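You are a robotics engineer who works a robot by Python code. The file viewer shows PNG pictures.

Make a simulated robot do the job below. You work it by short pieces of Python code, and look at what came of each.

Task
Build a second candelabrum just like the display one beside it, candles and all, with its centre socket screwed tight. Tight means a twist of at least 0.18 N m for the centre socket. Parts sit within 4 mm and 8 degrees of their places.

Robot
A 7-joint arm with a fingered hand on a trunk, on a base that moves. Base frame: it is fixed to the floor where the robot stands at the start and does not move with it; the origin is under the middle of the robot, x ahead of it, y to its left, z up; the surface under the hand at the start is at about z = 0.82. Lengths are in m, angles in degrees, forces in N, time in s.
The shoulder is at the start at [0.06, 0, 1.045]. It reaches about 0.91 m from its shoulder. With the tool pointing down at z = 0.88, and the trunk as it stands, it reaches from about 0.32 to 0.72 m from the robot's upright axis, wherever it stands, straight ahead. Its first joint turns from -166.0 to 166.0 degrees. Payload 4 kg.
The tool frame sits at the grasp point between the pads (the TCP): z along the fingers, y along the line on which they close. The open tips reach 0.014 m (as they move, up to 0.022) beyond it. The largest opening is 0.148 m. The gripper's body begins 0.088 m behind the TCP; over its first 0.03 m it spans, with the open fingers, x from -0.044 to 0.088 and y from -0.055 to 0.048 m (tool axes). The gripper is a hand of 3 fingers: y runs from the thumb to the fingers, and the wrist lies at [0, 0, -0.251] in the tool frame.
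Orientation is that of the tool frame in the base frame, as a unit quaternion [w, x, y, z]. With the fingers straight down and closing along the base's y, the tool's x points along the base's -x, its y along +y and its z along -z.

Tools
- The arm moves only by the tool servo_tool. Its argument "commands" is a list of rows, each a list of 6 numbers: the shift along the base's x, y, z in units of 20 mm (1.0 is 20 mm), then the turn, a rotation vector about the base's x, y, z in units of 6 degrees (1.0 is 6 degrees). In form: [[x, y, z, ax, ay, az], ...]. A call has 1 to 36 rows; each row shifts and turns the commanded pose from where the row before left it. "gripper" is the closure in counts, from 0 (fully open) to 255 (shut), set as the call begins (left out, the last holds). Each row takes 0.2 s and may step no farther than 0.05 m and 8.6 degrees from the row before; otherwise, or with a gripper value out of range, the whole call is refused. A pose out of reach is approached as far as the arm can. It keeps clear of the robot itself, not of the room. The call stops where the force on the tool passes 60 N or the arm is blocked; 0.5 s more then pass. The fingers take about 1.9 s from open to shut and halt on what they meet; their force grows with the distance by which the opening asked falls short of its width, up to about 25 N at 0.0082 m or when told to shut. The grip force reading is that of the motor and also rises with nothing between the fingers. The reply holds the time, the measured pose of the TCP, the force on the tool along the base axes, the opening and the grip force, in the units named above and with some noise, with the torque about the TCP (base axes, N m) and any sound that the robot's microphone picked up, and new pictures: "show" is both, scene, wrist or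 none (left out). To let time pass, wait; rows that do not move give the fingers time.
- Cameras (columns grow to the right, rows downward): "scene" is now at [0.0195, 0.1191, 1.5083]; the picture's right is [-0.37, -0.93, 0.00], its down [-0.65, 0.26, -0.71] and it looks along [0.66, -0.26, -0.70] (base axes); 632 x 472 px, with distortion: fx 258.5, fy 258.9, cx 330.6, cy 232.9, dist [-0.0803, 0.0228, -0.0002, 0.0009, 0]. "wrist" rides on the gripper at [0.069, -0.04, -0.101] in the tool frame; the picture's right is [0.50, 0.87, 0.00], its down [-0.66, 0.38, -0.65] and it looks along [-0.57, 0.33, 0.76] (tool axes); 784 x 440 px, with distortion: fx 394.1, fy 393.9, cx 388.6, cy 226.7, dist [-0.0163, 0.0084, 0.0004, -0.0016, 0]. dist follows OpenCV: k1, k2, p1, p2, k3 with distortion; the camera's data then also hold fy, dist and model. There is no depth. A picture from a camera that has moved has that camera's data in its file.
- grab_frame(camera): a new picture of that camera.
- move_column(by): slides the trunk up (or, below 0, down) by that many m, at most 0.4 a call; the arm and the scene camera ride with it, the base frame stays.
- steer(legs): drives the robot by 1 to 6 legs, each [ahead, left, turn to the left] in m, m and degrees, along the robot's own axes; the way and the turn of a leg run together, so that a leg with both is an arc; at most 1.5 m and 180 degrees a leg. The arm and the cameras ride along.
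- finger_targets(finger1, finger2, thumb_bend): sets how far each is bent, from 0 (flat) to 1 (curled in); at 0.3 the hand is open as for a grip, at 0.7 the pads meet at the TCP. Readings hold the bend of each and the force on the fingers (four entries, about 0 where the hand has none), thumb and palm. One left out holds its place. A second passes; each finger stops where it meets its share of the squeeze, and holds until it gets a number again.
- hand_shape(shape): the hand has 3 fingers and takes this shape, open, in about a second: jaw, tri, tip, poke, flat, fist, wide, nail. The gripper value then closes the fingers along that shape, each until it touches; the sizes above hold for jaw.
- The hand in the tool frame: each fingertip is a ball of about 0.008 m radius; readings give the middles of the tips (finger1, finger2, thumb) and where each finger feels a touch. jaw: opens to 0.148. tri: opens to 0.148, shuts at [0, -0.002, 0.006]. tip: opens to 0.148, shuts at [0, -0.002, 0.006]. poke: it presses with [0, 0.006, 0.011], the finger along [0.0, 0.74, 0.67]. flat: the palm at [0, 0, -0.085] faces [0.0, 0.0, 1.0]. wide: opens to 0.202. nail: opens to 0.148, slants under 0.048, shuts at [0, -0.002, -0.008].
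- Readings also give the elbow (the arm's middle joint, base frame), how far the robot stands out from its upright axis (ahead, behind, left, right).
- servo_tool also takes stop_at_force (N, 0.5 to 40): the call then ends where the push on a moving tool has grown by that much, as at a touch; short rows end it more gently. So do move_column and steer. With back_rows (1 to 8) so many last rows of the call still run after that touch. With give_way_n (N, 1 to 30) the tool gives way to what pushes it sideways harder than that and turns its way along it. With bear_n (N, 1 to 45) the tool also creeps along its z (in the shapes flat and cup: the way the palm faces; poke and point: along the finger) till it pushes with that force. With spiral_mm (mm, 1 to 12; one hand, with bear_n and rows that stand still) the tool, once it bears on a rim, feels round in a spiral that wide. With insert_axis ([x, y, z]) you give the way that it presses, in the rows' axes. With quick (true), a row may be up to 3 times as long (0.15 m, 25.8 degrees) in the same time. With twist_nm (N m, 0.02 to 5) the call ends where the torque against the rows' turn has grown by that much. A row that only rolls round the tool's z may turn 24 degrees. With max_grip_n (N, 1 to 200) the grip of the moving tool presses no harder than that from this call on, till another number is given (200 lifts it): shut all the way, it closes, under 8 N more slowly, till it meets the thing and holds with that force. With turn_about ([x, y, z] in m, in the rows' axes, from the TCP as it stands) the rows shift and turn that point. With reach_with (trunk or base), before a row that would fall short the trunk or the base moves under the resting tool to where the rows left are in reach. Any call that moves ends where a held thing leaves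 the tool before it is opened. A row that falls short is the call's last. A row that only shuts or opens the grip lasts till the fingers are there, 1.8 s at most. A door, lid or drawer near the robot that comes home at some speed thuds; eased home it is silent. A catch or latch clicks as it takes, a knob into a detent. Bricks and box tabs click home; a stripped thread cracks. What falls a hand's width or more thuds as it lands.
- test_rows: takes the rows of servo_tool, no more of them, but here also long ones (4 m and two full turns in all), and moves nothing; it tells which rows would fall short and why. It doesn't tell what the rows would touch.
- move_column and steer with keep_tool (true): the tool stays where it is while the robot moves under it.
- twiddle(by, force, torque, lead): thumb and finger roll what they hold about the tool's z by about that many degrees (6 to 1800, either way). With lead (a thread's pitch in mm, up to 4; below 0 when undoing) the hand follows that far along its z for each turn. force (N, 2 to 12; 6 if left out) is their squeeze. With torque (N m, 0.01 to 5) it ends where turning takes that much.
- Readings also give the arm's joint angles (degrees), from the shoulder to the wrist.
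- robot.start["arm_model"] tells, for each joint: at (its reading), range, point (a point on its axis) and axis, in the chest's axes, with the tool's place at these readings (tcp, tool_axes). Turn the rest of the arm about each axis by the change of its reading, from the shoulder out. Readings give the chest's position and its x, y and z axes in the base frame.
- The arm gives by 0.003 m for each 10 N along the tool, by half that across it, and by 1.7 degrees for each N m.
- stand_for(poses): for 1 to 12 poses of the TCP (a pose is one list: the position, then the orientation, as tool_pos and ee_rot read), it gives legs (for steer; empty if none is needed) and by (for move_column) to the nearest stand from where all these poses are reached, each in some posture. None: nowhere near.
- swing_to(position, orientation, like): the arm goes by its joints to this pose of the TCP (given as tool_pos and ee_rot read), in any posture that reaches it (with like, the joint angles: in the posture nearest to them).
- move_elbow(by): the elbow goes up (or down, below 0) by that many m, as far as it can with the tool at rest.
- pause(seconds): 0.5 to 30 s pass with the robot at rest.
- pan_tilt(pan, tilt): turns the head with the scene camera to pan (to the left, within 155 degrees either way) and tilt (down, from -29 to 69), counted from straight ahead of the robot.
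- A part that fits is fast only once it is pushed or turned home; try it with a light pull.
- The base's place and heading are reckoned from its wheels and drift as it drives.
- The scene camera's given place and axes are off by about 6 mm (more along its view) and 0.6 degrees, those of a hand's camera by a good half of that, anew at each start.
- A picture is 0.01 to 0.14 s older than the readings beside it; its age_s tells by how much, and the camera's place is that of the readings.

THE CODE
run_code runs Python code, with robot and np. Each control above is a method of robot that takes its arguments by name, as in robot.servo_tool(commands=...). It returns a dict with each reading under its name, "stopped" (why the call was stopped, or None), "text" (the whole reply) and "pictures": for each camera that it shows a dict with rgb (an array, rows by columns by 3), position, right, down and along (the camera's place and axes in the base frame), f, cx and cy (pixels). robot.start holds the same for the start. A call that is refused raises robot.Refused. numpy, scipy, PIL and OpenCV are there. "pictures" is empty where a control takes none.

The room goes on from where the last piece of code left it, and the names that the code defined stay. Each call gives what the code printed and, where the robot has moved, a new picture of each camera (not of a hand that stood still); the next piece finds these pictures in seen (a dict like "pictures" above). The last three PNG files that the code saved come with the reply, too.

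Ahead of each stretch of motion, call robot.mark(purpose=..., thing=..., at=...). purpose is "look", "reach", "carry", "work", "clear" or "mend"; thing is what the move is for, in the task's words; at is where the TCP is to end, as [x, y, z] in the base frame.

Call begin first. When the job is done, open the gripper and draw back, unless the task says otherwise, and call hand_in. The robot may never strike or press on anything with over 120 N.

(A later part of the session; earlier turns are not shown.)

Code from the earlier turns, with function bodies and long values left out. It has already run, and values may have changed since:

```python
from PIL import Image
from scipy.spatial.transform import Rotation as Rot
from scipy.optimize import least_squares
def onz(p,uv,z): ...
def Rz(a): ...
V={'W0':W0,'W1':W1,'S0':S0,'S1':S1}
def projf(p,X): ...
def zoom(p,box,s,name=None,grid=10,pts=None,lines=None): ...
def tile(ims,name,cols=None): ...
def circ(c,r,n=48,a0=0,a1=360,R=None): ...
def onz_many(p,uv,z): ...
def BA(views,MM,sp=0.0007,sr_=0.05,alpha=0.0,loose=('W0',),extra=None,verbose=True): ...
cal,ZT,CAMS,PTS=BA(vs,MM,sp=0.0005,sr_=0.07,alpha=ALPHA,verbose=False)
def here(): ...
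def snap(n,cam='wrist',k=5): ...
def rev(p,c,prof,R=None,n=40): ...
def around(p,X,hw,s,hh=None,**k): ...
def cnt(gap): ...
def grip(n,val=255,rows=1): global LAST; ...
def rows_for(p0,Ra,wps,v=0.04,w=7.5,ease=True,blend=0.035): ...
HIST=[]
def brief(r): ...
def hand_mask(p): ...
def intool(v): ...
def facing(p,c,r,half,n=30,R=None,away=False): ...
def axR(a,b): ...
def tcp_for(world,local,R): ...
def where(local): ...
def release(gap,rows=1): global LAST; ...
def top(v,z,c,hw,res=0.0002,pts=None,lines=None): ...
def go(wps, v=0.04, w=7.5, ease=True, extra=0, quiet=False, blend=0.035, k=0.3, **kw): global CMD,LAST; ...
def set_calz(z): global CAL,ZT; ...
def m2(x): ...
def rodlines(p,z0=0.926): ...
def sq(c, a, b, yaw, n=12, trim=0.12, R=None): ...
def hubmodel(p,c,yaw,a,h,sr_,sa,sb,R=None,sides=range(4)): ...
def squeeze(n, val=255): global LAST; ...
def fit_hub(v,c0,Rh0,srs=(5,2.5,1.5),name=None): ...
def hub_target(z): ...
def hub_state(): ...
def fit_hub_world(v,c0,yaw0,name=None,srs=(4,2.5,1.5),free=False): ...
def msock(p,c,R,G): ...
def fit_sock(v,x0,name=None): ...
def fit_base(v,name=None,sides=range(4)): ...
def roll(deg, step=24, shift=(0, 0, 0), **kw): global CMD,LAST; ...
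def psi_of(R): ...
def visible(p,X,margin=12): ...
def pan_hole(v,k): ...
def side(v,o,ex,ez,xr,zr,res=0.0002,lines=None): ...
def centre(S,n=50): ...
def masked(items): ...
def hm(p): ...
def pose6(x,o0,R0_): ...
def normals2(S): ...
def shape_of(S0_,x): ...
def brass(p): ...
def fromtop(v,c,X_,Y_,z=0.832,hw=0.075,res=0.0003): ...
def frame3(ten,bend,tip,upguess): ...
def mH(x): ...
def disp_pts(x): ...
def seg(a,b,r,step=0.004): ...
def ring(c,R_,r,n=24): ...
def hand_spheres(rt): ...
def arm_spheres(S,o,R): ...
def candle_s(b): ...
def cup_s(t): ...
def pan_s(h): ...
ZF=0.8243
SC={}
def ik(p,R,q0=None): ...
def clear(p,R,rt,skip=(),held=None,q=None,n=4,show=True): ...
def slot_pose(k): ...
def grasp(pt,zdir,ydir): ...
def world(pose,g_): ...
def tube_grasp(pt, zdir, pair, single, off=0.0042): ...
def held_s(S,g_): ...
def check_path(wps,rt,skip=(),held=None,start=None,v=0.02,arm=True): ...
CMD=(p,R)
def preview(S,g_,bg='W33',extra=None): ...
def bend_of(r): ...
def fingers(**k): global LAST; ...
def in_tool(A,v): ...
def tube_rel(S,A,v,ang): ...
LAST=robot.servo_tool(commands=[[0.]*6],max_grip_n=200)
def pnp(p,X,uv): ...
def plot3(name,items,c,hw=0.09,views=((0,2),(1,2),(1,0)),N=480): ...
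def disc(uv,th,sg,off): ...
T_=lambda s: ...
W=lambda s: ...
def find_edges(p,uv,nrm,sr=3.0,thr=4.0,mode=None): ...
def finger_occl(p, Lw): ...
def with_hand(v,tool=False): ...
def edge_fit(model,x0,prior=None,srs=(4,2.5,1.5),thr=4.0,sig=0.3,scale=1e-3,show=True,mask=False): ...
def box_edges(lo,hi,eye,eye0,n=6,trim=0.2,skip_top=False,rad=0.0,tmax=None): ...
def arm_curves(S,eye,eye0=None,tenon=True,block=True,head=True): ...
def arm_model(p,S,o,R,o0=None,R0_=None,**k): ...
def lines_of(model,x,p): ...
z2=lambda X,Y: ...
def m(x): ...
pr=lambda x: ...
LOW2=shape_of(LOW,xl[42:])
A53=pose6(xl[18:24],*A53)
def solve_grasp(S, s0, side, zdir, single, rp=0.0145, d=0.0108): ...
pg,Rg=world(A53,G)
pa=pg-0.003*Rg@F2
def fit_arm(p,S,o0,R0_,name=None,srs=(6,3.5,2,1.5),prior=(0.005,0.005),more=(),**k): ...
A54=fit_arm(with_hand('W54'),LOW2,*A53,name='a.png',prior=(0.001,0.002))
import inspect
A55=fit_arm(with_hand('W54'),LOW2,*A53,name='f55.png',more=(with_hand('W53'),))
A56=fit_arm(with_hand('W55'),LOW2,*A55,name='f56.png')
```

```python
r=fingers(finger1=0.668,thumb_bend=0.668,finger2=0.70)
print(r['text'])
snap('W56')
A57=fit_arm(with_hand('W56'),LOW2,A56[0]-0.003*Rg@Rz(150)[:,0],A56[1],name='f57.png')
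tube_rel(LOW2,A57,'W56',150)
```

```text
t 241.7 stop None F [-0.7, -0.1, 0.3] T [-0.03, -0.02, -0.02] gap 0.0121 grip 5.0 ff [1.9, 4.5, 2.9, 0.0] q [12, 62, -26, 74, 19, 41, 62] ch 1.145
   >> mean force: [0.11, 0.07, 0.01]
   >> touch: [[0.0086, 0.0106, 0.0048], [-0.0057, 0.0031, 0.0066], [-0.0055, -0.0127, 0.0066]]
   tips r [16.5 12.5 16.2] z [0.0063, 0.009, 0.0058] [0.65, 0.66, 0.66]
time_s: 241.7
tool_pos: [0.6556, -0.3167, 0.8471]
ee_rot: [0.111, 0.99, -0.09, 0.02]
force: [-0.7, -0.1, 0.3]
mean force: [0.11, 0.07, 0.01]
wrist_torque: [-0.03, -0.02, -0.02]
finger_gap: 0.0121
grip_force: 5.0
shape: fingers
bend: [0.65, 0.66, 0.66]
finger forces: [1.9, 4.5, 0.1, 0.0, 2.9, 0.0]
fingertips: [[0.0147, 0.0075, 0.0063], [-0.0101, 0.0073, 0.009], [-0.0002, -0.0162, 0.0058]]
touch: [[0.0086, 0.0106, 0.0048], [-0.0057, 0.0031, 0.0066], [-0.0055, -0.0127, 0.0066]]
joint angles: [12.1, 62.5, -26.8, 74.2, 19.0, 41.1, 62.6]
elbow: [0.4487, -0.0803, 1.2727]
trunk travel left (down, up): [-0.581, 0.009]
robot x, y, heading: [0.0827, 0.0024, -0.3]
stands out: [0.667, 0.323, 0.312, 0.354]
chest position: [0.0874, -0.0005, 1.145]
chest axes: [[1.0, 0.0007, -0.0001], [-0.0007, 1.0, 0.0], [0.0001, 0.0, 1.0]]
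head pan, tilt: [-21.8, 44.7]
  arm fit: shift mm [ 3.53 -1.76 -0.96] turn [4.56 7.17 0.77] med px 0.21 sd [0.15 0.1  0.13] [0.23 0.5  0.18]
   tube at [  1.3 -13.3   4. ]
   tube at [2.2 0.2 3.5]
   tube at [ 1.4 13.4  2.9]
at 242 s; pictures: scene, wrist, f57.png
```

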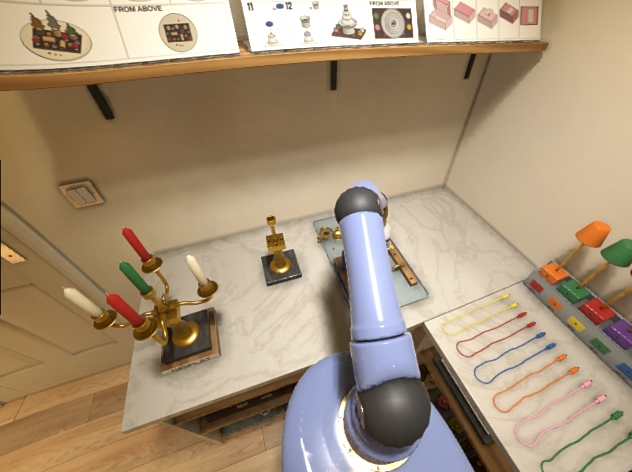

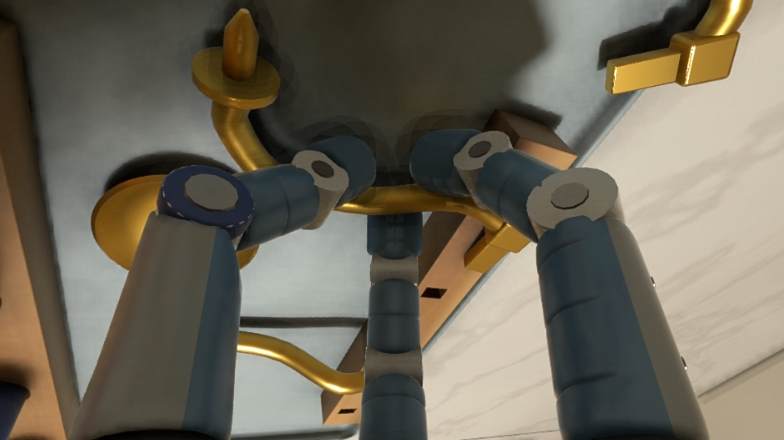

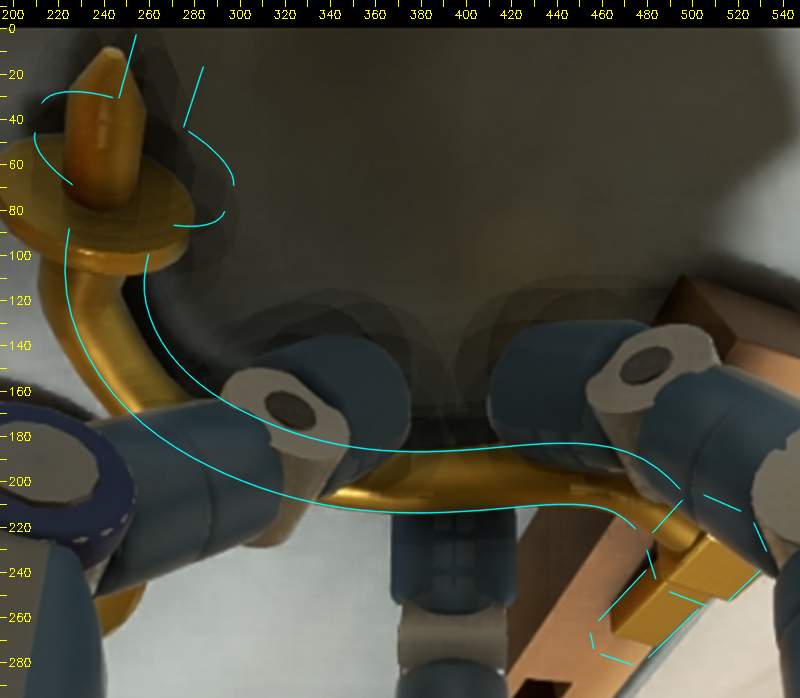

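```python
def pose_from_pts(p,S,pts,uv,A0,w=None):
    def f(x):
        o,R=pose6(x,*A0);return np.r_[(projf(p,o+np.array(pts)@R.T)-np.array(uv)).ravel(),x[:3]/0.02,x[3:]/0.02]
    s=least_squares(f,np.zeros(6),x_scale=1e-3);print('   pts res',np.abs(s.fun[:-6]).max().round(1));return pose6(s.x,*A0)
snap('W57')
p=with_hand('W57');L,H=LOW2['L'],LOW2['H']
A0=pose_from_pts(p,LOW2,[[L,0,H+0.018],[L,0,H],[0,0,-0.0204],[0.045,0,0.002]],[[243,9],[238,73],[472,268],[392,198]],A56)
A57=fit_arm(p,LOW2,*A0,name='f57.png');print(A57)
tube_rel(LOW2,A57,'W57',150)
r=robot.grab_frame(camera='wrist');print(r.keys());print(r['text'][:900])
```

```text
pts res 0.8
  arm fit: shift mm [ 1.31 -0.5  -1.05] turn [ 3.51  2.5  -0.69] med px 0.25 sd [0.05 0.03 0.06] [0.1  0.13 0.04]
(array([ 0.65  , -0.3635,  0.8524]), array([[ 0.0364, -0.1842,  0.9822],
       [ 0.9751,  0.2217,  0.0054],
       [-0.2187,  0.9576,  0.1877]]))
   tube at [  0.4 -13.5   3.2]
   tube at [ 2.7 -0.2  4.4]
   tube at [ 3.4 13.5  5.3]
dict_keys(['stopped', 'text', 'taken', 'pictures'])
taken
at 242 s; pictures: f57.png
```

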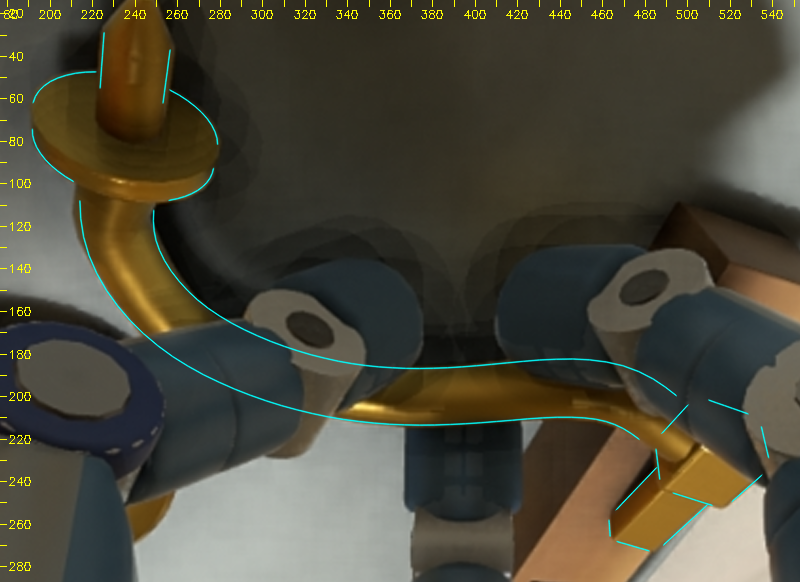

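```python
p0,R0c=CMD
robot.mark(purpose='carry',thing='low arm',at=[0.726,0.132,0.983])
r=go([(p0+[0,0.003,0.05],R0c)],v=0.02)
print(r['fingertips'],r['touch'])
snap('W58')
T57=in_tool(A57,'W57')
T58=fit_arm(with_hand('W58',True),LOW2,*T57,name='f58.png');print(T58)
```

```text
t 243.4 stop stopped in row 4: the held thing left the tool; the commanded pose is now the measured one F [-0.5, -0.6, -0.9] T [-0.02, -0.03, 0.03] gap 0.0106 grip 1.0 ff [0.0, 1.1, 1.1, 0.0] q [10, 57, -28, 75, 17, 45, 62] ch 1.145
   >> touch: [-, [-0.0068, -0.0004, -0.0029], [-0.0053, -0.0107, 0.0046]]
   >> stopped in row 4: the held thing left the tool; the commanded pose is now the measured one
   at [ 0.6563 -0.3151  0.8976] err mm [-0.2  0.1  0.4] deg [-0.08  0.12  0.1 ]
[[0.0122, 0.0088, 0.0053], [-0.0015, 0.0008, 0.0069], [0.0005, -0.0142, 0.0055]] [None, [-0.0068, -0.0004, -0.0029], [-0.0053, -0.0107, 0.0046]]
  arm fit: shift mm [ 1.67  0.84 -0.53] turn [2.67 1.68 2.97] med px 0.08 sd [4.21 0.69 4.49] [2.45 4.8  3.16]
(array([0.0045, 0.047 , 0.0042]), array([[-0.0943, -0.1943,  0.9764],
       [-0.9945,  0.0627, -0.0836],
       [-0.045 , -0.9789, -0.1991]]))
at 244 s; pictures: scene, wrist, f58.png
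```

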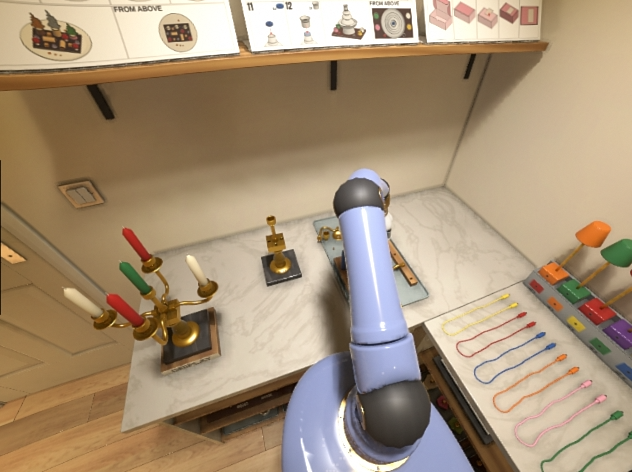

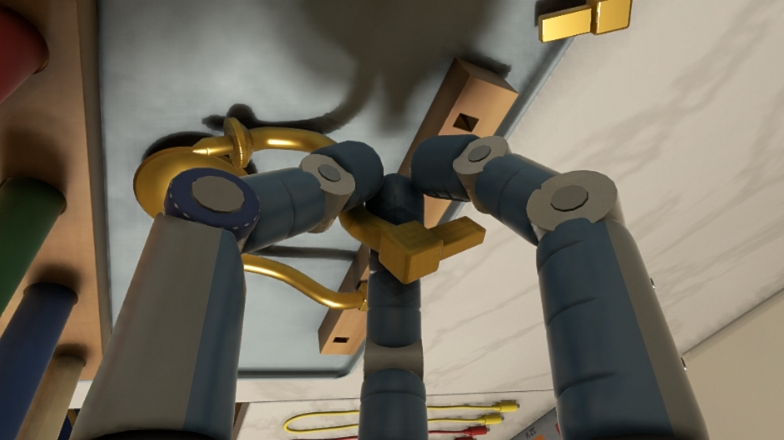

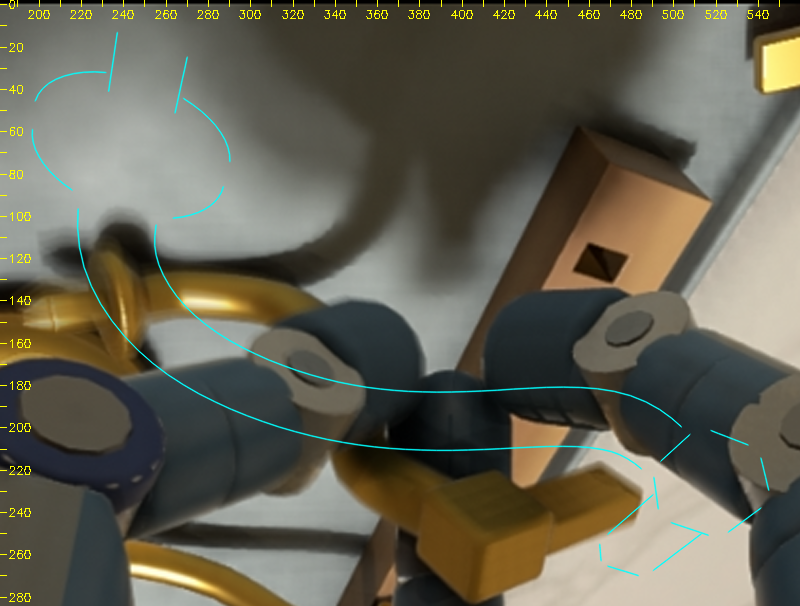

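```python
snap('W59');p=with_hand('W59')
tile([zoom(V['W59'],(150,80,550,320),2.2,grid=20)],'z59.png')
for h in HIST[-22:]:
    r=h['r'];print(r['time_s'],r['stopped'] and r['stopped'][:30],r['shape'],r['finger_gap'],r['grip_force'],r['finger forces'],(np.linalg.norm(np.array(r['fingertips'])[:,:2],axis=1)*1e3).round(1),r.get('mean force'),r['force'])
print([k for k in V])
```

```text
58.9 None jaw 0.0567 25.0 [25.2, 12.4, 0.0, 0.0, 25.1, 0.0] [39.3 18.2 38.6] None [-0.4, 0.6, -3.9]
60.6 None jaw 0.0557 25.4 [25.1, 9.0, 0.0, 0.0, 25.9, 0.0] [39.3 18.8 38.6] None [0.0, -0.4, -3.8]
64.0 None jaw 0.0553 25.1 [25.8, 5.3, 0.0, 0.1, 27.0, 0.0] [39.3 18.9 38.6] None [0.4, 0.2, -3.2]
66.6 stopped in row 10: the force o jaw 0.0552 25.0 [26.4, 5.1, 0.0, 0.0, 27.6, 0.0] [38.5 18.9 38.6] None [-0.7, 1.6, -5.1]
68.8 None tip 0.1028 2.6 [0.0, 0.0, 0.1, 0.0, 0.0, 0.0] [56.2 55.4 59.5] None [-0.2, 0.8, 0.0]
71.3 None tip 0.05 0.1 [0.0, 0.0, 0.0, 0.0, 0.0, 0.1] [32.4 32.8 32.3] None [0.2, -0.4, 0.1]
72.7 None tip 0.039 0.0 [0.0, 0.1, 0.0, 0.0, 0.0, 0.1] [27.2 27.1 28.3] None [-0.4, -0.6, 0.5]
78.4 None tip 0.0239 11.6 [10.3, 11.8, 0.0, 0.1, 11.3, 0.1] [19.  20.7 19.1] None [1.0, 0.6, -0.9]
81.1 None tip 0.0238 12.4 [9.7, 11.8, 0.0, 0.0, 10.4, 0.1] [18.6 20.7 19.3] None [-0.5, 0.2, -0.6]
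83.3 stopped in row 9: the force on tip 0.0234 12.0 [11.2, 12.2, 0.0, 0.1, 9.7, 0.0] [18.3 21.8 19.3] None [-0.1, 2.1, 0.7]
171.1 None tip 0.0393 0.0 [0.1, 0.0, 0.0, 0.0, 0.0, 0.0] [30.1 29.3 28.6] None [0.2, -0.1, -0.3]
196.0 None tip 0.0462 0.0 [0.0, 0.1, 0.0, 0.0, 0.0, 0.1] [31.  30.1 30.2] None [0.6, -0.5, 0.0]
196.7 None tip 0.0462 0.2 [0.0, 0.1, 0.0, 0.1, 0.0, 0.0] [31.  30.1 30.2] None [0.0, 0.7, 0.1]
213.0 None tip 0.0437 0.0 [0.0, 0.0, 0.0, 0.1, 0.0, 0.0] [30.6 28.8 29.6] None [0.2, 0.1, 0.3]
215.6 None tip 0.0437 0.1 [0.0, 0.0, 0.0, 0.0, 0.1, 0.0] [30.6 28.8 29.6] None [0.9, -0.1, -0.5]
219.4 None fingers 0.018 0.5 [0.0, 0.2, 0.0, 0.0, 1.0, 0.0] [20.  17.  18.2] None [1.0, 0.3, 0.3]
224.9 None fingers 0.007 0.5 [0.6, 0.1, 0.0, 0.0, 0.0, 0.1] [11.7 14.6 13.7] None [-0.4, 0.6, -0.4]
227.8 None fingers 0.0069 0.3 [0.3, 0.2, 0.0, 0.0, 0.0, 0.1] [11.7 14.6 13.7] None [-0.3, 1.3, -0.2]
233.0 None tip 0.0504 0.1 [0.0, 0.0, 0.0, 0.0, 0.0, 0.0] [34.  32.3 32.9] None [0.3, 0.6, 0.2]
238.2 None tip 0.033 0.0 [0.0, 0.0, 0.0, 0.0, 0.1, 0.0] [24.5 25.2 24.9] None [-1.2, -0.3, 0.1]
240.4 None tip 0.033 0.1 [0.0, 0.0, 0.0, 0.0, 0.0, 0.0] [24.5 25.2 24.9] None [-0.4, 0.3, -0.1]
243.4 stopped in row 4: the held thi fingers 0.0106 1.0 [0.0, 1.1, 0.0, 0.0, 1.1, 0.0] [15.   1.7 14.2] None [-0.5, -0.6, -0.9]
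['W0', 'W1', 'S0', 'S1', 'S2', 'W2', 'W3', 'W4', 'S4', 'W5', 'W6', 'W7', 'W8', 'W9', 'S9', 'W10', 'W11', 'W12', 'W13', 'W14', 'S14', 'W15', 'W16', 'W17', 'W18', 'W19', 'W20', 'W21', 'W22', 'W23', 'W24', 'W25', 'W26', 'W27', 'W28', 'W29', 'W30', 'W31', 'W32', 'W33', 'W34', 'W35', 'W36', 'W37', 'W38', 'W39', 'W40', 'W41', 'W42', 'W44', 'W45', 'W46', 'W47', 'W48', 'W49', 'W50', 'W51', 'W52', 'W53', 'W54', 'W55', 'W56', 'W57', 'W58', 'W59']
at 244 s; pictures: z59.png
```

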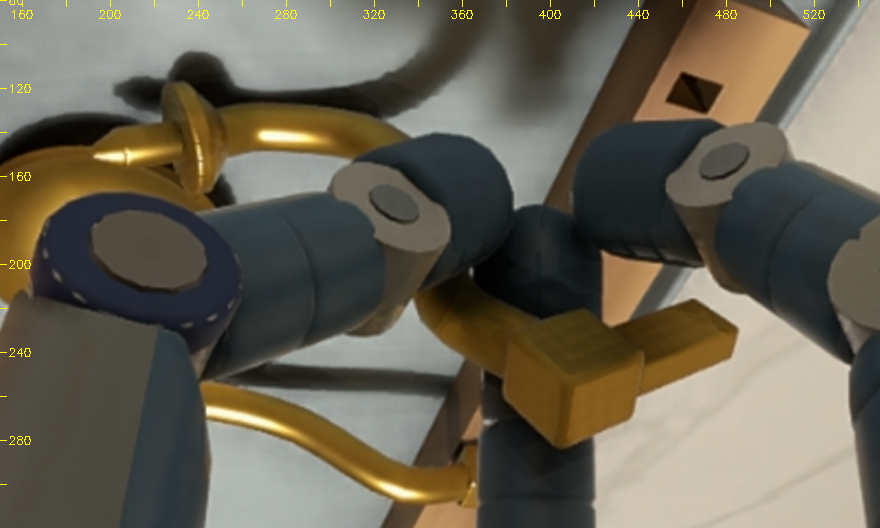

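```python
def pose_from_pts(p,S,pts,uv,A0,extra=None,tries=40):
    rng=np.random.default_rng(0);best=[]
    for i in range(tries):
        Ri=Rot.from_rotvec(rng.normal(size=3)*0.6*(i>0)).as_matrix()@A0[1]
        def f(x):
            o,R=pose6(x,A0[0],Ri);r=(projf(p,o+np.array(pts)@R.T)-np.array(uv)).ravel()
            return np.r_[r,x[:3]/0.1] if extra is None else np.r_[r,x[:3]/0.1,extra(o,R)]
        s=least_squares(f,np.zeros(6),x_scale=1e-3);best.append((s.cost,pose6(s.x,A0[0],Ri)))
    best.sort(key=lambda t:t[0]);print('   costs',[round(b[0],1) for b in best[::4]]);return best[0][1]
tc=V['W59']['tcp'];Rt=V['W59']['R'];tips=tc+np.array(LAST['fingertips'])@Rt.T
cl=centre(LOW2,200)[0]
def ex(o,R):
    c=o+cl@R.T;return [(np.linalg.norm(c-tips[2],axis=1).min()-0.012)/0.002]
A0=pose_from_pts(p,LOW2,[[L,0,H+0.018],[L,0,H-0.001],[0,0,-0.0204],[0.001,0,0.0067]],[[194,151],[240,142],[476,227],[410,250]],(A57[0]+[0,0.02,0.06],A57[1]),ex)
A59=fit_arm(p,LOW2,*A0,name='f59.png');print(A59)
s=arm_spheres(LOW2,*A59);i=np.argmin(s[:,2]-s[:,3]);print('lowest',s[i],s[i,2]-s[i,3])
print('plate',A59[0]+A59[1]@[L,0,H],'com',A59[0]+A59[1]@[0.053,0,0.006],'tips',tips)
c=A59[0]+cl@A59[1].T
for t in tips: d=np.linalg.norm(c-t,axis=1);print(d.min(),cl[d.argmin()])
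print(in_tool(A59,'W59'))
```

```text
costs [np.float64(0.5), np.float64(0.5), np.float64(0.5), np.float64(0.5), np.float64(0.5), np.float64(0.5), np.float64(0.5), np.float64(0.5), np.float64(0.5), np.float64(86.8)]
  arm fit: shift mm [-0.56  0.02 -0.25] turn [ 0.73  1.4  -2.41] med px 0.21 sd [0.12 0.09 0.12] [0.07 0.07 0.09]
(array([ 0.6545, -0.3236,  0.9157]), array([[-0.2252, -0.964 , -0.1416],
       [ 0.3382, -0.2136,  0.9165],
       [-0.9137,  0.1585,  0.3741]]))
lowest [ 0.6312 -0.2833  0.8283  0.0046] 0.82371276111048
plate [ 0.6279 -0.2637  0.8349] com [ 0.6417 -0.3002  0.8695] tips [[ 0.6668 -0.3268  0.895 ]
 [ 0.6548 -0.3171  0.8909]
 [ 0.6595 -0.3027  0.8892]]
0.02621538040739728 [0.009  0.     0.0086]
0.015706664274886872 [0.0313 0.     0.0098]
0.01356809407374002 [0.0307 0.     0.01  ]
(array([ 0.0008,  0.0124, -0.0158]), array([[-0.3341, -0.9013, -0.2758],
       [-0.4793,  0.4145, -0.7736],
       [ 0.8115, -0.1263, -0.5705]]))
at 244 s; pictures: f59.png
```

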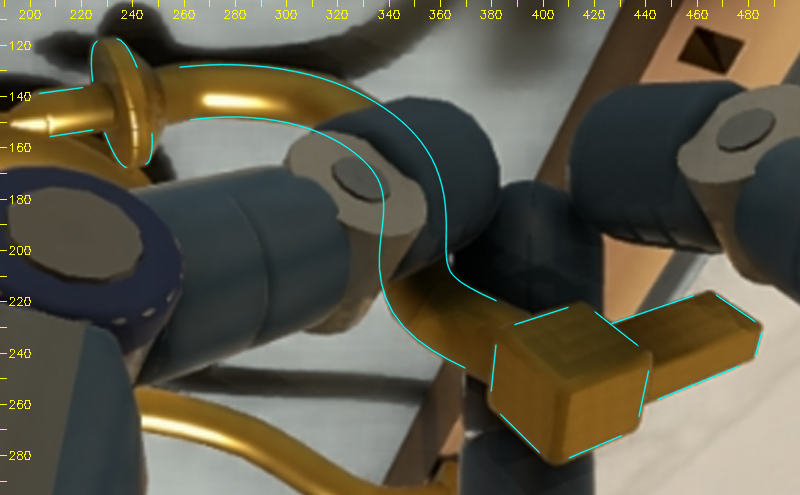

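```python
ims=[]
for v in ('W54','W57','W59'):
    q=CAMS[v];ims.append(around(q,np.array([[0.618,-0.2553,0.83]]),100,2.2,lines=[projf(q,circ(np.array([0.6181,-0.2553,0.8315]),0.0255))]))
tile(ims,'pan4.png')
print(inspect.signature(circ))
```

```text
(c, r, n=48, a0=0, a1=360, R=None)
at 244 s; pictures: pan4.png
```

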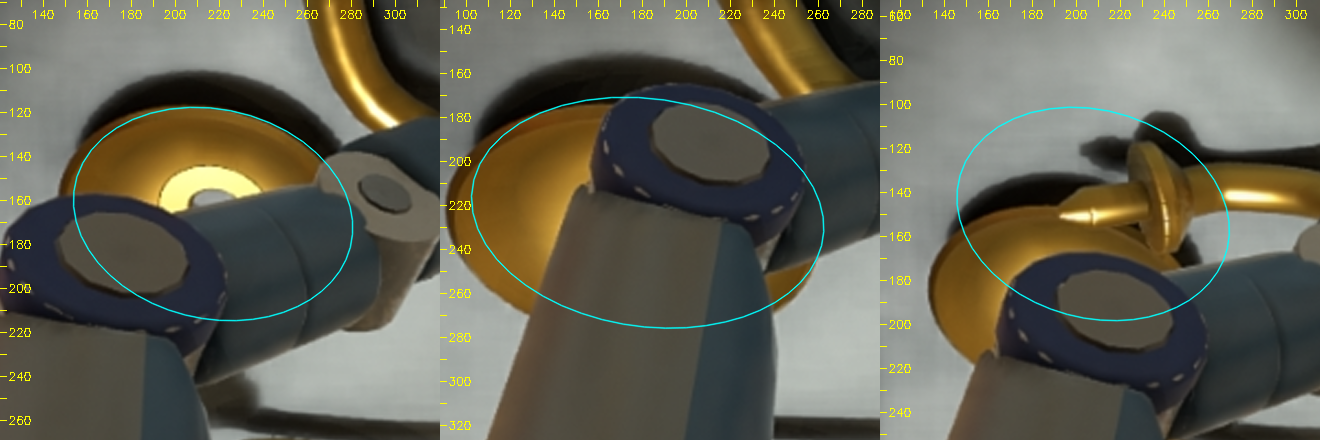

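```python
for h in HIST:
    r=h['r']
    if r['grip_force']>0.9 or r['shape']=='fingers':
        t=np.array(r['fingertips']);print(r['time_s'],r['shape'],r['finger_gap'],r['grip_force'],[r['finger forces'][i] for i in (0,1,4)],'r',(np.linalg.norm(t[:,:2],axis=1)*1e3).round(1),'ang',np.degrees(np.arctan2(t[:,1],t[:,0])).round(0),'z',(t[:,2]*1e3).round(1),r['bend'])
for v in ['W44','W45','W46','W47','W48','W49','W50','W51','W52']:
    t=np.array(V[v]['tips']);print(v,(np.linalg.norm(t[:,:2],axis=1)*1e3).round(1),np.degrees(np.arctan2(t[:,1],t[:,0])).round(0),(t[:,2]*1e3).round(1))
tile([zoom(V[v],(200,80,580,330),1.2,grid=0) for v in ['W44','W45','W46','W47','W48','W49','W50','W51','W52']],'old.png',3)
```

```text
17.7 jaw 0.0219 20.3 [14.4, 18.2, 19.1] r [17.4 19.2 17.9] ang [ 33. 149. -91.] z [4.8 6.5 6.8] [0.66, 0.64, 0.64]
19.0 jaw 0.0219 20.2 [14.0, 17.9, 19.0] r [17.4 19.2 17.9] ang [ 33. 149. -91.] z [4.8 6.5 6.8] [0.66, 0.64, 0.64]
20.0 jaw 0.0219 20.1 [13.9, 17.6, 19.1] r [17.4 19.2 17.9] ang [ 33. 149. -91.] z [4.8 6.5 6.8] [0.66, 0.64, 0.64]
21.0 jaw 0.0218 20.0 [13.6, 17.5, 19.4] r [15.9 19.2 17.9] ang [ 28. 149. -91.] z [4.8 6.5 6.8] [0.66, 0.64, 0.64]
22.5 jaw 0.0219 20.4 [13.6, 18.3, 20.0] r [15.9 19.2 17.7] ang [ 28. 149. -90.] z [4.8 6.5 5.1] [0.66, 0.64, 0.64]
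24.6 jaw 0.0218 20.1 [12.9, 18.9, 20.1] r [15.9 18.7 17.7] ang [ 28. 152. -90.] z [4.8 6.6 5.1] [0.66, 0.64, 0.64]
26.0 jaw 0.0215 20.1 [12.5, 19.4, 20.1] r [15.9 18.7 19.5] ang [ 28. 152. -91.] z [4.8 6.6 5.6] [0.66, 0.64, 0.64]
37.8 jaw 0.0396 14.5 [14.9, 12.1, 13.9] r [27.2 27.3 27.6] ang [ 33. 152. -90.] z [5.9 5.1 6. ] [0.6, 0.6, 0.59]
39.1 jaw 0.0401 20.2 [20.9, 16.3, 19.8] r [28.4 26.1 27.6] ang [ 28. 151. -90.] z [6.4 5.5 6. ] [0.6, 0.61, 0.59]
43.0 jaw 0.0396 20.5 [20.3, 15.8, 20.2] r [28.4 26.1 27.6] ang [ 28. 151. -90.] z [6.4 5.5 6. ] [0.6, 0.61, 0.59]
46.8 jaw 0.0396 19.9 [20.8, 14.6, 20.4] r [28.4 26.1 27.5] ang [ 28. 151. -89.] z [6.4 5.5 6.1] [0.6, 0.6, 0.59]
58.9 jaw 0.0567 25.0 [25.2, 12.4, 25.1] r [39.3 18.2 38.6] ang [ 31. 146. -89.] z [4.6 3.3 4.9] [0.53, 0.66, 0.52]
60.6 jaw 0.0557 25.4 [25.1, 9.0, 25.9] r [39.3 18.8 38.6] ang [ 31. 147. -89.] z [4.6 4.8 4.9] [0.53, 0.65, 0.52]
64.0 jaw 0.0553 25.1 [25.8, 5.3, 27.0] r [39.3 18.9 38.6] ang [ 31. 149. -89.] z [4.6 4.8 4.9] [0.54, 0.65, 0.52]
66.6 jaw 0.0552 25.0 [26.4, 5.1, 27.6] r [38.5 18.9 38.6] ang [ 30. 149. -89.] z [6.2 4.8 4.9] [0.54, 0.65, 0.52]
68.8 tip 0.1028 2.6 [0.0, 0.0, 0.0] r [56.2 55.4 59.5] ang [ 30. 150. -90.] z [6.  6.3 5.8] [0.44, 0.45, 0.41]
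78.4 tip 0.0239 11.6 [10.3, 11.8, 11.3] r [19.  20.7 19.1] ang [ 28. 153. -92.] z [6.  5.1 6.3] [0.64, 0.63, 0.63]
81.1 tip 0.0238 12.4 [9.7, 11.8, 10.4] r [18.6 20.7 19.3] ang [ 33. 153. -91.] z [5.1 5.1 5.2] [0.65, 0.63, 0.63]
83.3 tip 0.0234 12.0 [11.2, 12.2, 9.7] r [18.3 21.8 19.3] ang [ 29. 149. -91.] z [5.9 6.3 5.2] [0.64, 0.63, 0.64]
219.4 fingers 0.018 0.5 [0.0, 0.2, 1.0] r [20.  17.  18.2] ang [ 29. 149. -92.] z [5.2 6.1 5.7] [0.63, 0.65, 0.65]
224.9 fingers 0.007 0.5 [0.6, 0.1, 0.0] r [11.7 14.6 13.7] ang [-149.  151.  -87.] z [-12.3   5.8   5.8] [0.82, 0.67, 0.67]
227.8 fingers 0.0069 0.3 [0.3, 0.2, 0.0] r [11.7 14.6 13.7] ang [-149.  151.  -87.] z [-12.3   5.8   5.8] [0.82, 0.67, 0.67]
243.4 fingers 0.0106 1.0 [0.0, 1.1, 1.1] r [15.   1.7 14.2] ang [ 36. 152. -88.] z [5.3 6.9 5.5] [0.66, 0.72, 0.66]
W44 [30.6 28.8 29.6] [ 30. 148. -89.] [4.8 5.5 5.8]
W45 [30.6 28.8 29.6] [ 30. 148. -89.] [4.8 5.5 5.8]
W46 [17.5  8.5  6.7] [ 29. 153. -95.] [6.7 7.2 7.1]
W47 [20.  17.6 17.6] [ 29. 150. -93.] [5.2 5.3 6.4]
W48 [14.4 12.3 15. ] [ 27. 152. -88.] [4.3 5.2 5.8]
W49 [11.7 14.6 13.7] [-149.  151.  -87.] [-12.3   5.8   5.8]
W50 [11.7 14.6 13.7] [-149.  151.  -87.] [-12.3   5.8   5.8]
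W51 [ 1.8 14.6 13.7] [ 43. 151. -87.] [1.  5.8 5.8]
W52 [11.3 14.6 13.7] [ 29. 151. -87.] [5.4 5.8 5.8]
at 244 s; pictures: old.png
```

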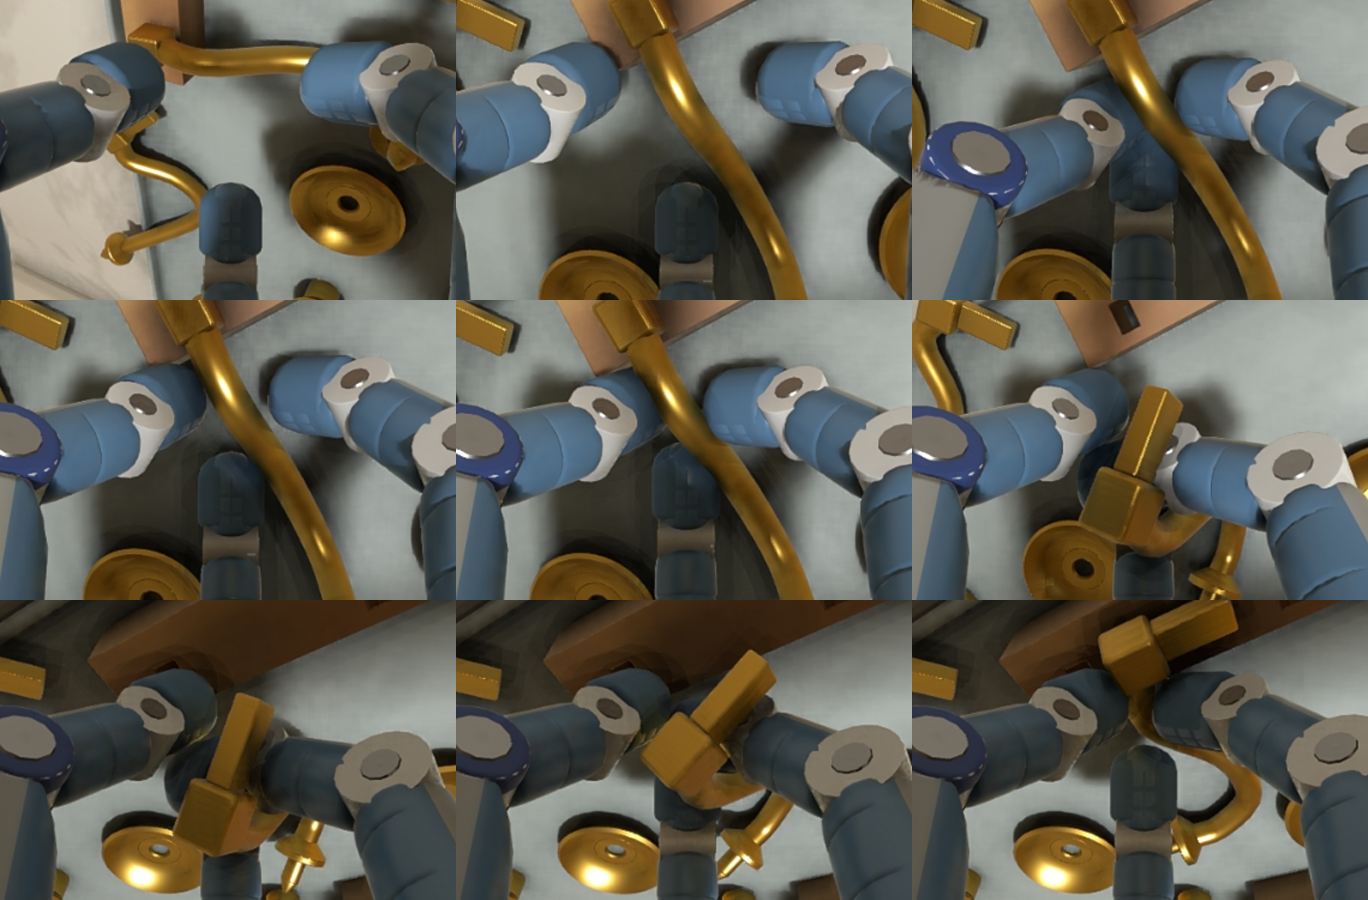

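```python
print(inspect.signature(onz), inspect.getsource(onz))
q=CAMS['W59']
tile([zoom(q,(400,40,540,200),5,grid=10),zoom(q,(290,240,400,370),5,grid=10)],'rack.png')
```

```text
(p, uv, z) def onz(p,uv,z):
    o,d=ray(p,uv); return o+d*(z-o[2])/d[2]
at 244 s; pictures: rack.png
```

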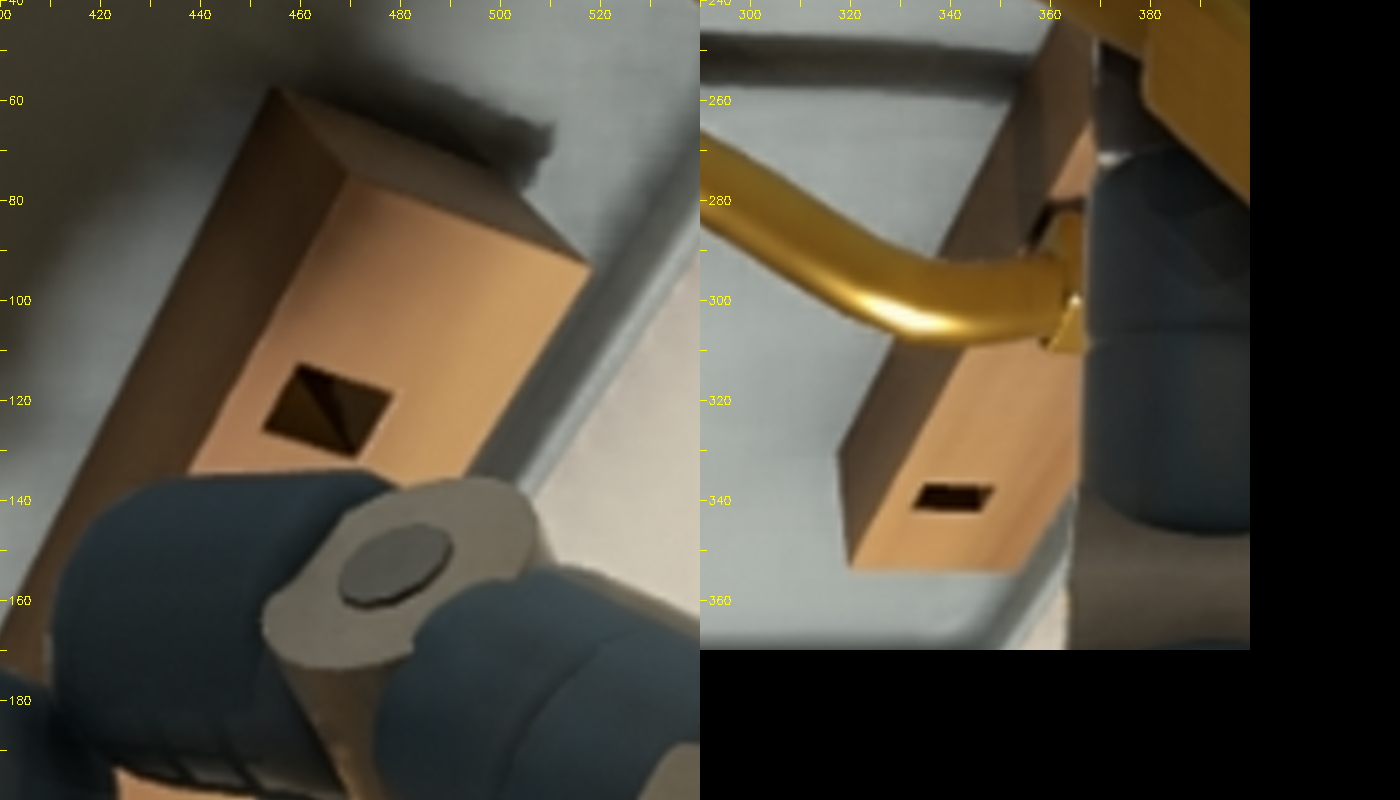

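```python
for uv in [(469,74),(518,93),(466,122),(320,354),(353,354),(340,339)]: print(uv,onz(q,uv,0.8437))
print('floor corners',onz(q,(455,58),ZF),onz(q,(317,331),ZF))
pts=np.array([onz(q,uv,0.8315) for uv in [(133,182),(138,165),(155,152),(180,146),(205,148),(140,205),(156,218),(245,170)]])
s=least_squares(lambda x:np.linalg.norm(pts[:,:2]-x[:2],axis=1)-x[2],[0.6,-0.26,0.0255]);print(s.x,s.fun)
print(SC['rack'][:,:3].min(0),SC['rack'][:,:3].max(0))
```

```text
(469, 74) [ 0.6872 -0.3512  0.8437]
(518, 93) [ 0.6857 -0.3782  0.8437]
(466, 122) [ 0.6667 -0.3608  0.8437]
(320, 354) [ 0.4658 -0.3403  0.8437]
(353, 354) [ 0.4651 -0.3664  0.8437]
(340, 339) [ 0.4862 -0.3502  0.8437]
floor corners [ 0.6868 -0.3521  0.8243] [ 0.4664 -0.3396  0.8243]
[ 0.5947 -0.2506  0.0265] [-0.      0.0002 -0.0001 -0.0002 -0.0002  0.0004 -0.0005  0.0002]
[ 0.4703 -0.3716  0.8397] [ 0.6829 -0.3429  0.8397]
at 244 s; pictures: none, as the robot has not moved
```

```python
SC['pan4']=SC['pan4']+np.r_[0.595-0.6181,-0.2506+0.2553,0,0]
CMD=(np.array([0.6564,-0.3151,0.8975]),R0c)
vt=np.array([-0.005,-0.007,-0.001])
def Vp(v,yaw): R=Rz(yaw)@R0c;return np.array(v)-R@vt,R
print('V now',CMD[0]+R0c@vt)
wp=[Vp((0.674,-0.308,0.886),0),Vp((0.668,-0.326,0.872),-12),Vp((0.654,-0.332,0.868),-20)]
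check_path(wp,np.array([0.06,0.004,0.014]),skip=('low4',))
f=Vp((0.647,-0.337,0.857),-20);clear(*f,np.array([0.06,0.02,0.02]),skip=('low4',),n=6)
robot.mark(purpose='mend',thing='low arm',at=[float(x) for x in f[0]])
r=fingers(finger1=0.42)
r=go(wp,v=0.006,w=3,stop_at_force=4)
print(r['touch'] if 'touch' in r else None)
snap('W60')
```

```text
V now [ 0.6528 -0.3073  0.8967]
   path rows 6 max reach 0.597 f2tip/rack 12.6@5 f2/rack 16.9@5 thtip/rack 17.2@5 th/rack 23.3@5 f1tip/rack 26.2@5 thtip/floor 26.7@5 q6 max 51 q7 80..101
   reach 0.593  f2tip/rack 1.0 f2/rack 5.4 thtip/rack 10.7 thtip/floor 14.4 th/rack 15.7 f1tip/rim 18.1
t 244.9 stop None F [0.2, 0.3, -0.6] T [0.02, -0.01, 0.0] gap 0.0518 grip 0.3 ff [0.1, 0.2, 0.2, 0.0] q [10, 56, -28, 75, 17, 45, 62] ch 1.145
   >> mean force: [0.31, -0.11, -0.14]
   tips r [58.   0.8 15.4] z [0.0061, 0.0053, 0.0059] [0.43, 0.72, 0.66]
t 248.0 stop None F [-0.5, 0.5, -0.4] T [0.01, 0.04, 0.01] gap 0.0531 grip 0.2 ff [0.0, 0.5, 0.5, 0.0] q [12, 65, -32, 65, 21, 52, 80] ch 1.145
   >> touch: [-, [-0.0013, -0.0016, -0.0014], [-0.0039, -0.0112, -0.0006]]
   at [ 0.6548 -0.3413  0.8683] err mm [ 0.  -0.7 -0.5] deg [ 0.04 -0.07  0.22]
[None, [-0.0013, -0.0016, -0.0014], [-0.0039, -0.0112, -0.0006]]
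at 248 s; pictures: scene, wrist
```

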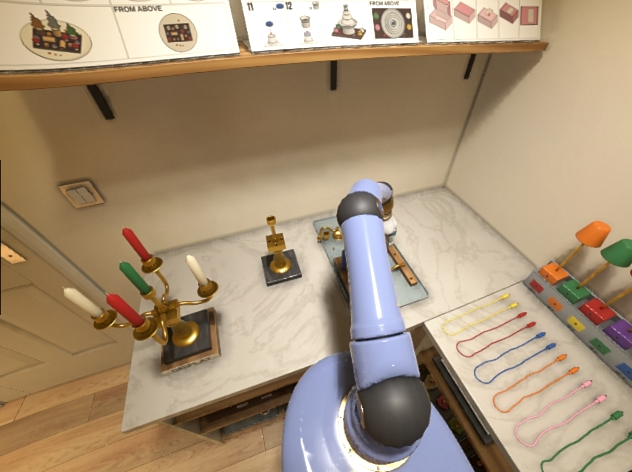

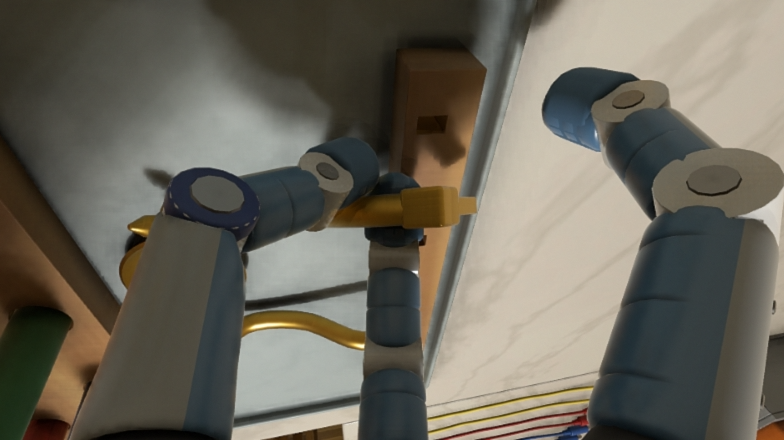

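```python
p=with_hand('W60')
tile([zoom(p,(100,130,500,300),3,grid=20)],'z60.png')
tc=V['W60']['tcp'];Rt=V['W60']['R'];vpt=tc+Rt@[-0.003,-0.007,-0.005]
def ex(o,R):
    c=o+cl@R.T;s=arm_spheres(LOW2,o,R);return [np.linalg.norm(c-vpt,axis=1).min()/0.002,((s[:,2]-s[:,3]).min()-ZF)/0.001]
A0=pose_from_pts(p,LOW2,[[L,0,H+0.018],[0,0,-0.0204],[0.001,0,0.0067]],[[128,226],[471,205],[429,206]],A59,ex)
print(A0)
A60=fit_arm(p,LOW2,*A0,name='f60.png');print(A60)
s=arm_spheres(LOW2,*A60);i=np.argmin(s[:,2]-s[:,3]);print('lowest',s[i],s[i,2]-s[i,3])
c=A60[0]+cl@A60[1].T;print('V at',cl[np.linalg.norm(c-vpt,axis=1).argmin()])
```

```text
costs [np.float64(4.7), np.float64(4.7), np.float64(4.7), np.float64(4.7), np.float64(4.7), np.float64(4.7), np.float64(4.7), np.float64(4.7), np.float64(4.7), np.float64(110.0)]
(array([ 0.661 , -0.3543,  0.8808]), array([[-0.4241, -0.7367,  0.5267],
       [ 0.7205,  0.0779,  0.6891],
       [-0.5486,  0.6717,  0.4978]]))
  arm fit: shift mm [-3.5  -0.78 -3.43] turn [ 3.57 -0.32 -2.95] med px 0.16 sd [0.36 0.2  0.38] [0.21 0.18 0.2 ]
(array([ 0.6575, -0.3551,  0.8774]), array([[-0.3826, -0.7365,  0.5578],
       [ 0.7741,  0.074 ,  0.6287],
       [-0.5043,  0.6724,  0.5418]]))
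lowest [ 0.6219 -0.2827  0.8304  0.0046] 0.8258018997458598
V at [0.0203 0.     0.0124]
at 248 s; pictures: z60.png, f60.png
```

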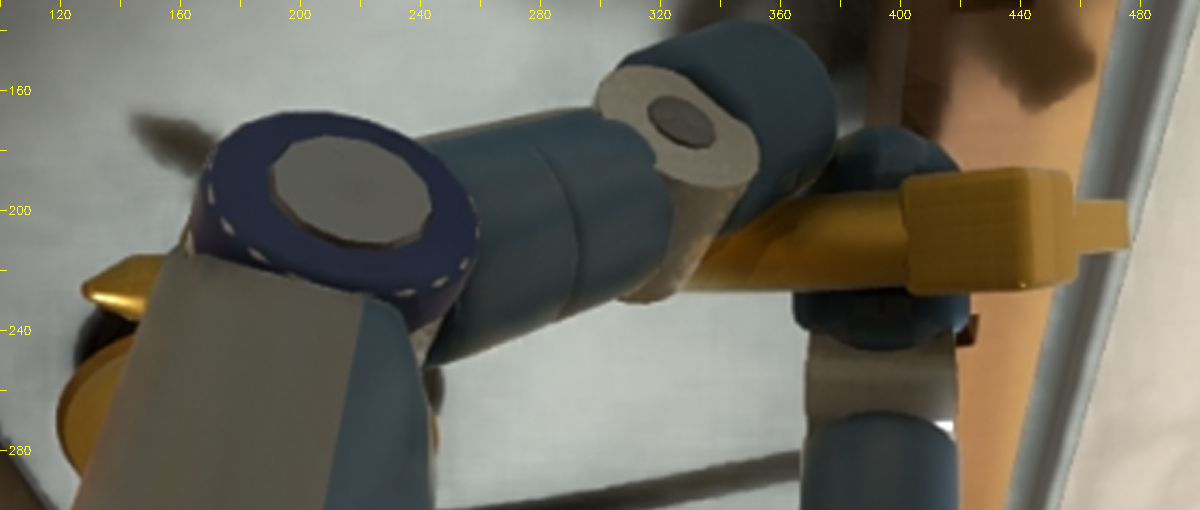

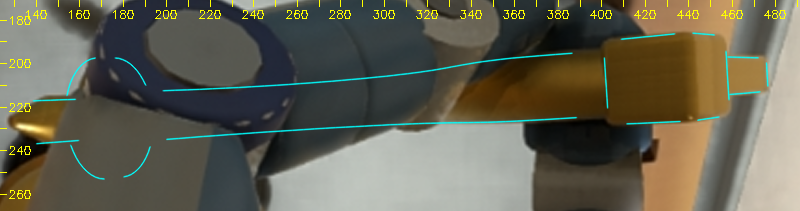

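```python
pl=np.array([0.6555,-0.3440,0.8592]);Rl=wp[-1][1]
clear(pl,Rl,np.array([0.058,0.001,0.015]),skip=('low4',));clear(pl,Rl,0.036,skip=('low4',))
r=go([(pl,Rl)],v=0.005,stop_at_force=2.5)
print(r['text'].count('touch'),r.get('touch'))
r=fingers(finger2=0.60,thumb_bend=0.60)
snap('W61')
```

```text
reach 0.599  f2tip/rack 2.4 f2/rack 6.6 thtip/rack 9.5 th/rack 15.1
   reach 0.599  f2tip/rack 3.5 f1tip/rack 7.0 f2/rack 7.9 f1/rack 12.2
t 248.8 stop stopped in row 2: the held thing left the tool; the commanded pose is now the measured one F [-0.3, 0.3, 0.2] T [0.0, 0.0, -0.02] gap 0.0538 grip 0.3 ff [0.0, 0.7, 0.6, 0.0] q [12, 65, -32, 65, 21, 52, 80] ch 1.145
   >> touch: [-, [-0.0016, -0.0011, -0.0029], [-0.0041, -0.0135, -0.0002]]
   >> stopped in row 2: the held thing left the tool; the commanded pose is now the measured one
   at [ 0.655  -0.3413  0.8681] err mm [-0.5  2.7  8.9] deg [ 0.03 -0.06  0.24]
1 [None, [-0.0016, -0.0011, -0.0029], [-0.0041, -0.0135, -0.0002]]
t 249.9 stop None F [-0.1, 0.2, -0.3] T [0.06, 0.0, 0.0] gap 0.0614 grip 0.1 ff [0.1, 0.0, 0.0, 0.1] q [12, 65, -32, 65, 21, 52, 80] ch 1.145
   >> mean force: [-0.04, -0.19, 0.24]
   tips r [60.5 25.8 26. ] z [0.0056, 0.0059, 0.0062] [0.42, 0.61, 0.6]
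at 250 s; pictures: scene, wrist
```

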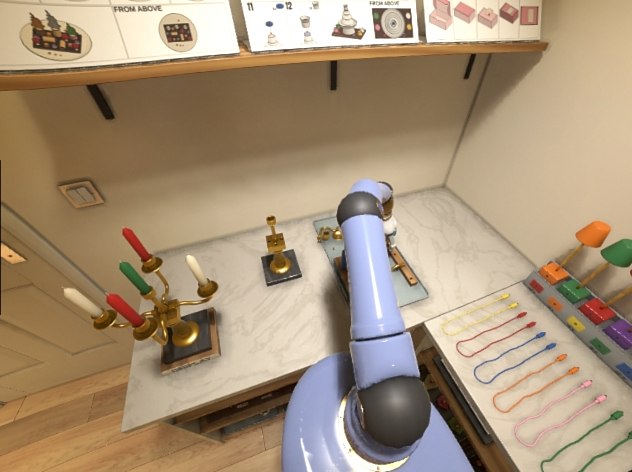

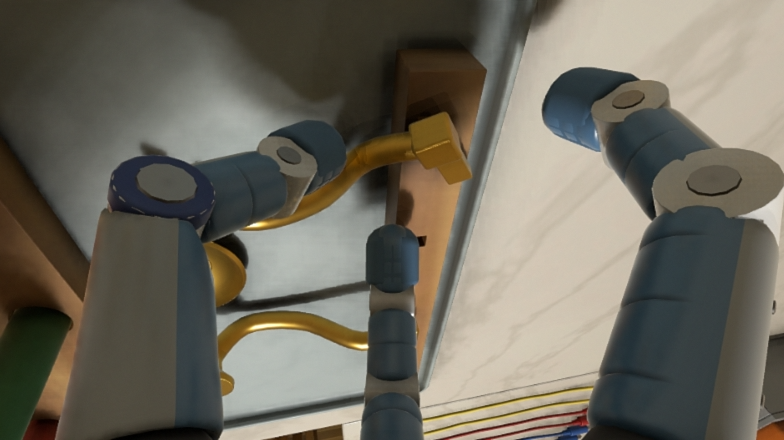

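```python
CMD=wp[-1]
p=with_hand('W61')
def ex(o,R):
    s=arm_spheres(LOW2,o,R);return [((s[:,2]-s[:,3]).min()-ZF)/0.001,(o[2]-0.851)/0.001,(R[2,2]-0.18)/0.05]
A0=pose_from_pts(p,LOW2,[[0,0,-0.0204],[0.001,0,0.0067],[0.08,0,-0.005]],[[458,176],[435,135],[258,223]],(np.array([0.66,-0.36,0.851]),Rz(25)@A57[1]),ex,tries=8)
A61=fit_arm(p,LOW2,*A0,name='f61.png',srs=(8,5,3,2,1.5));print(A61)
s=arm_spheres(LOW2,*A61);i=np.argmin(s[:,2]-s[:,3]);print('lowest',s[i],s[i,2]-s[i,3])
```

```text
costs [np.float64(27.9), np.float64(27.9)]
  arm fit: shift mm [-2.62 -0.65 -0.29] turn [-0.7  -9.76  4.3 ] med px 0.21 sd [0.25 0.14 0.36] [0.25 0.17 0.14]
(array([ 0.6611, -0.3635,  0.8516]), array([[-0.4265, -0.3564,  0.8313],
       [ 0.8708,  0.0867,  0.4839],
       [-0.2446,  0.9303,  0.2734]]))
lowest [ 0.6427 -0.2617  0.8259  0.0018] 0.8240920417646717
at 250 s; pictures: f61.png
```

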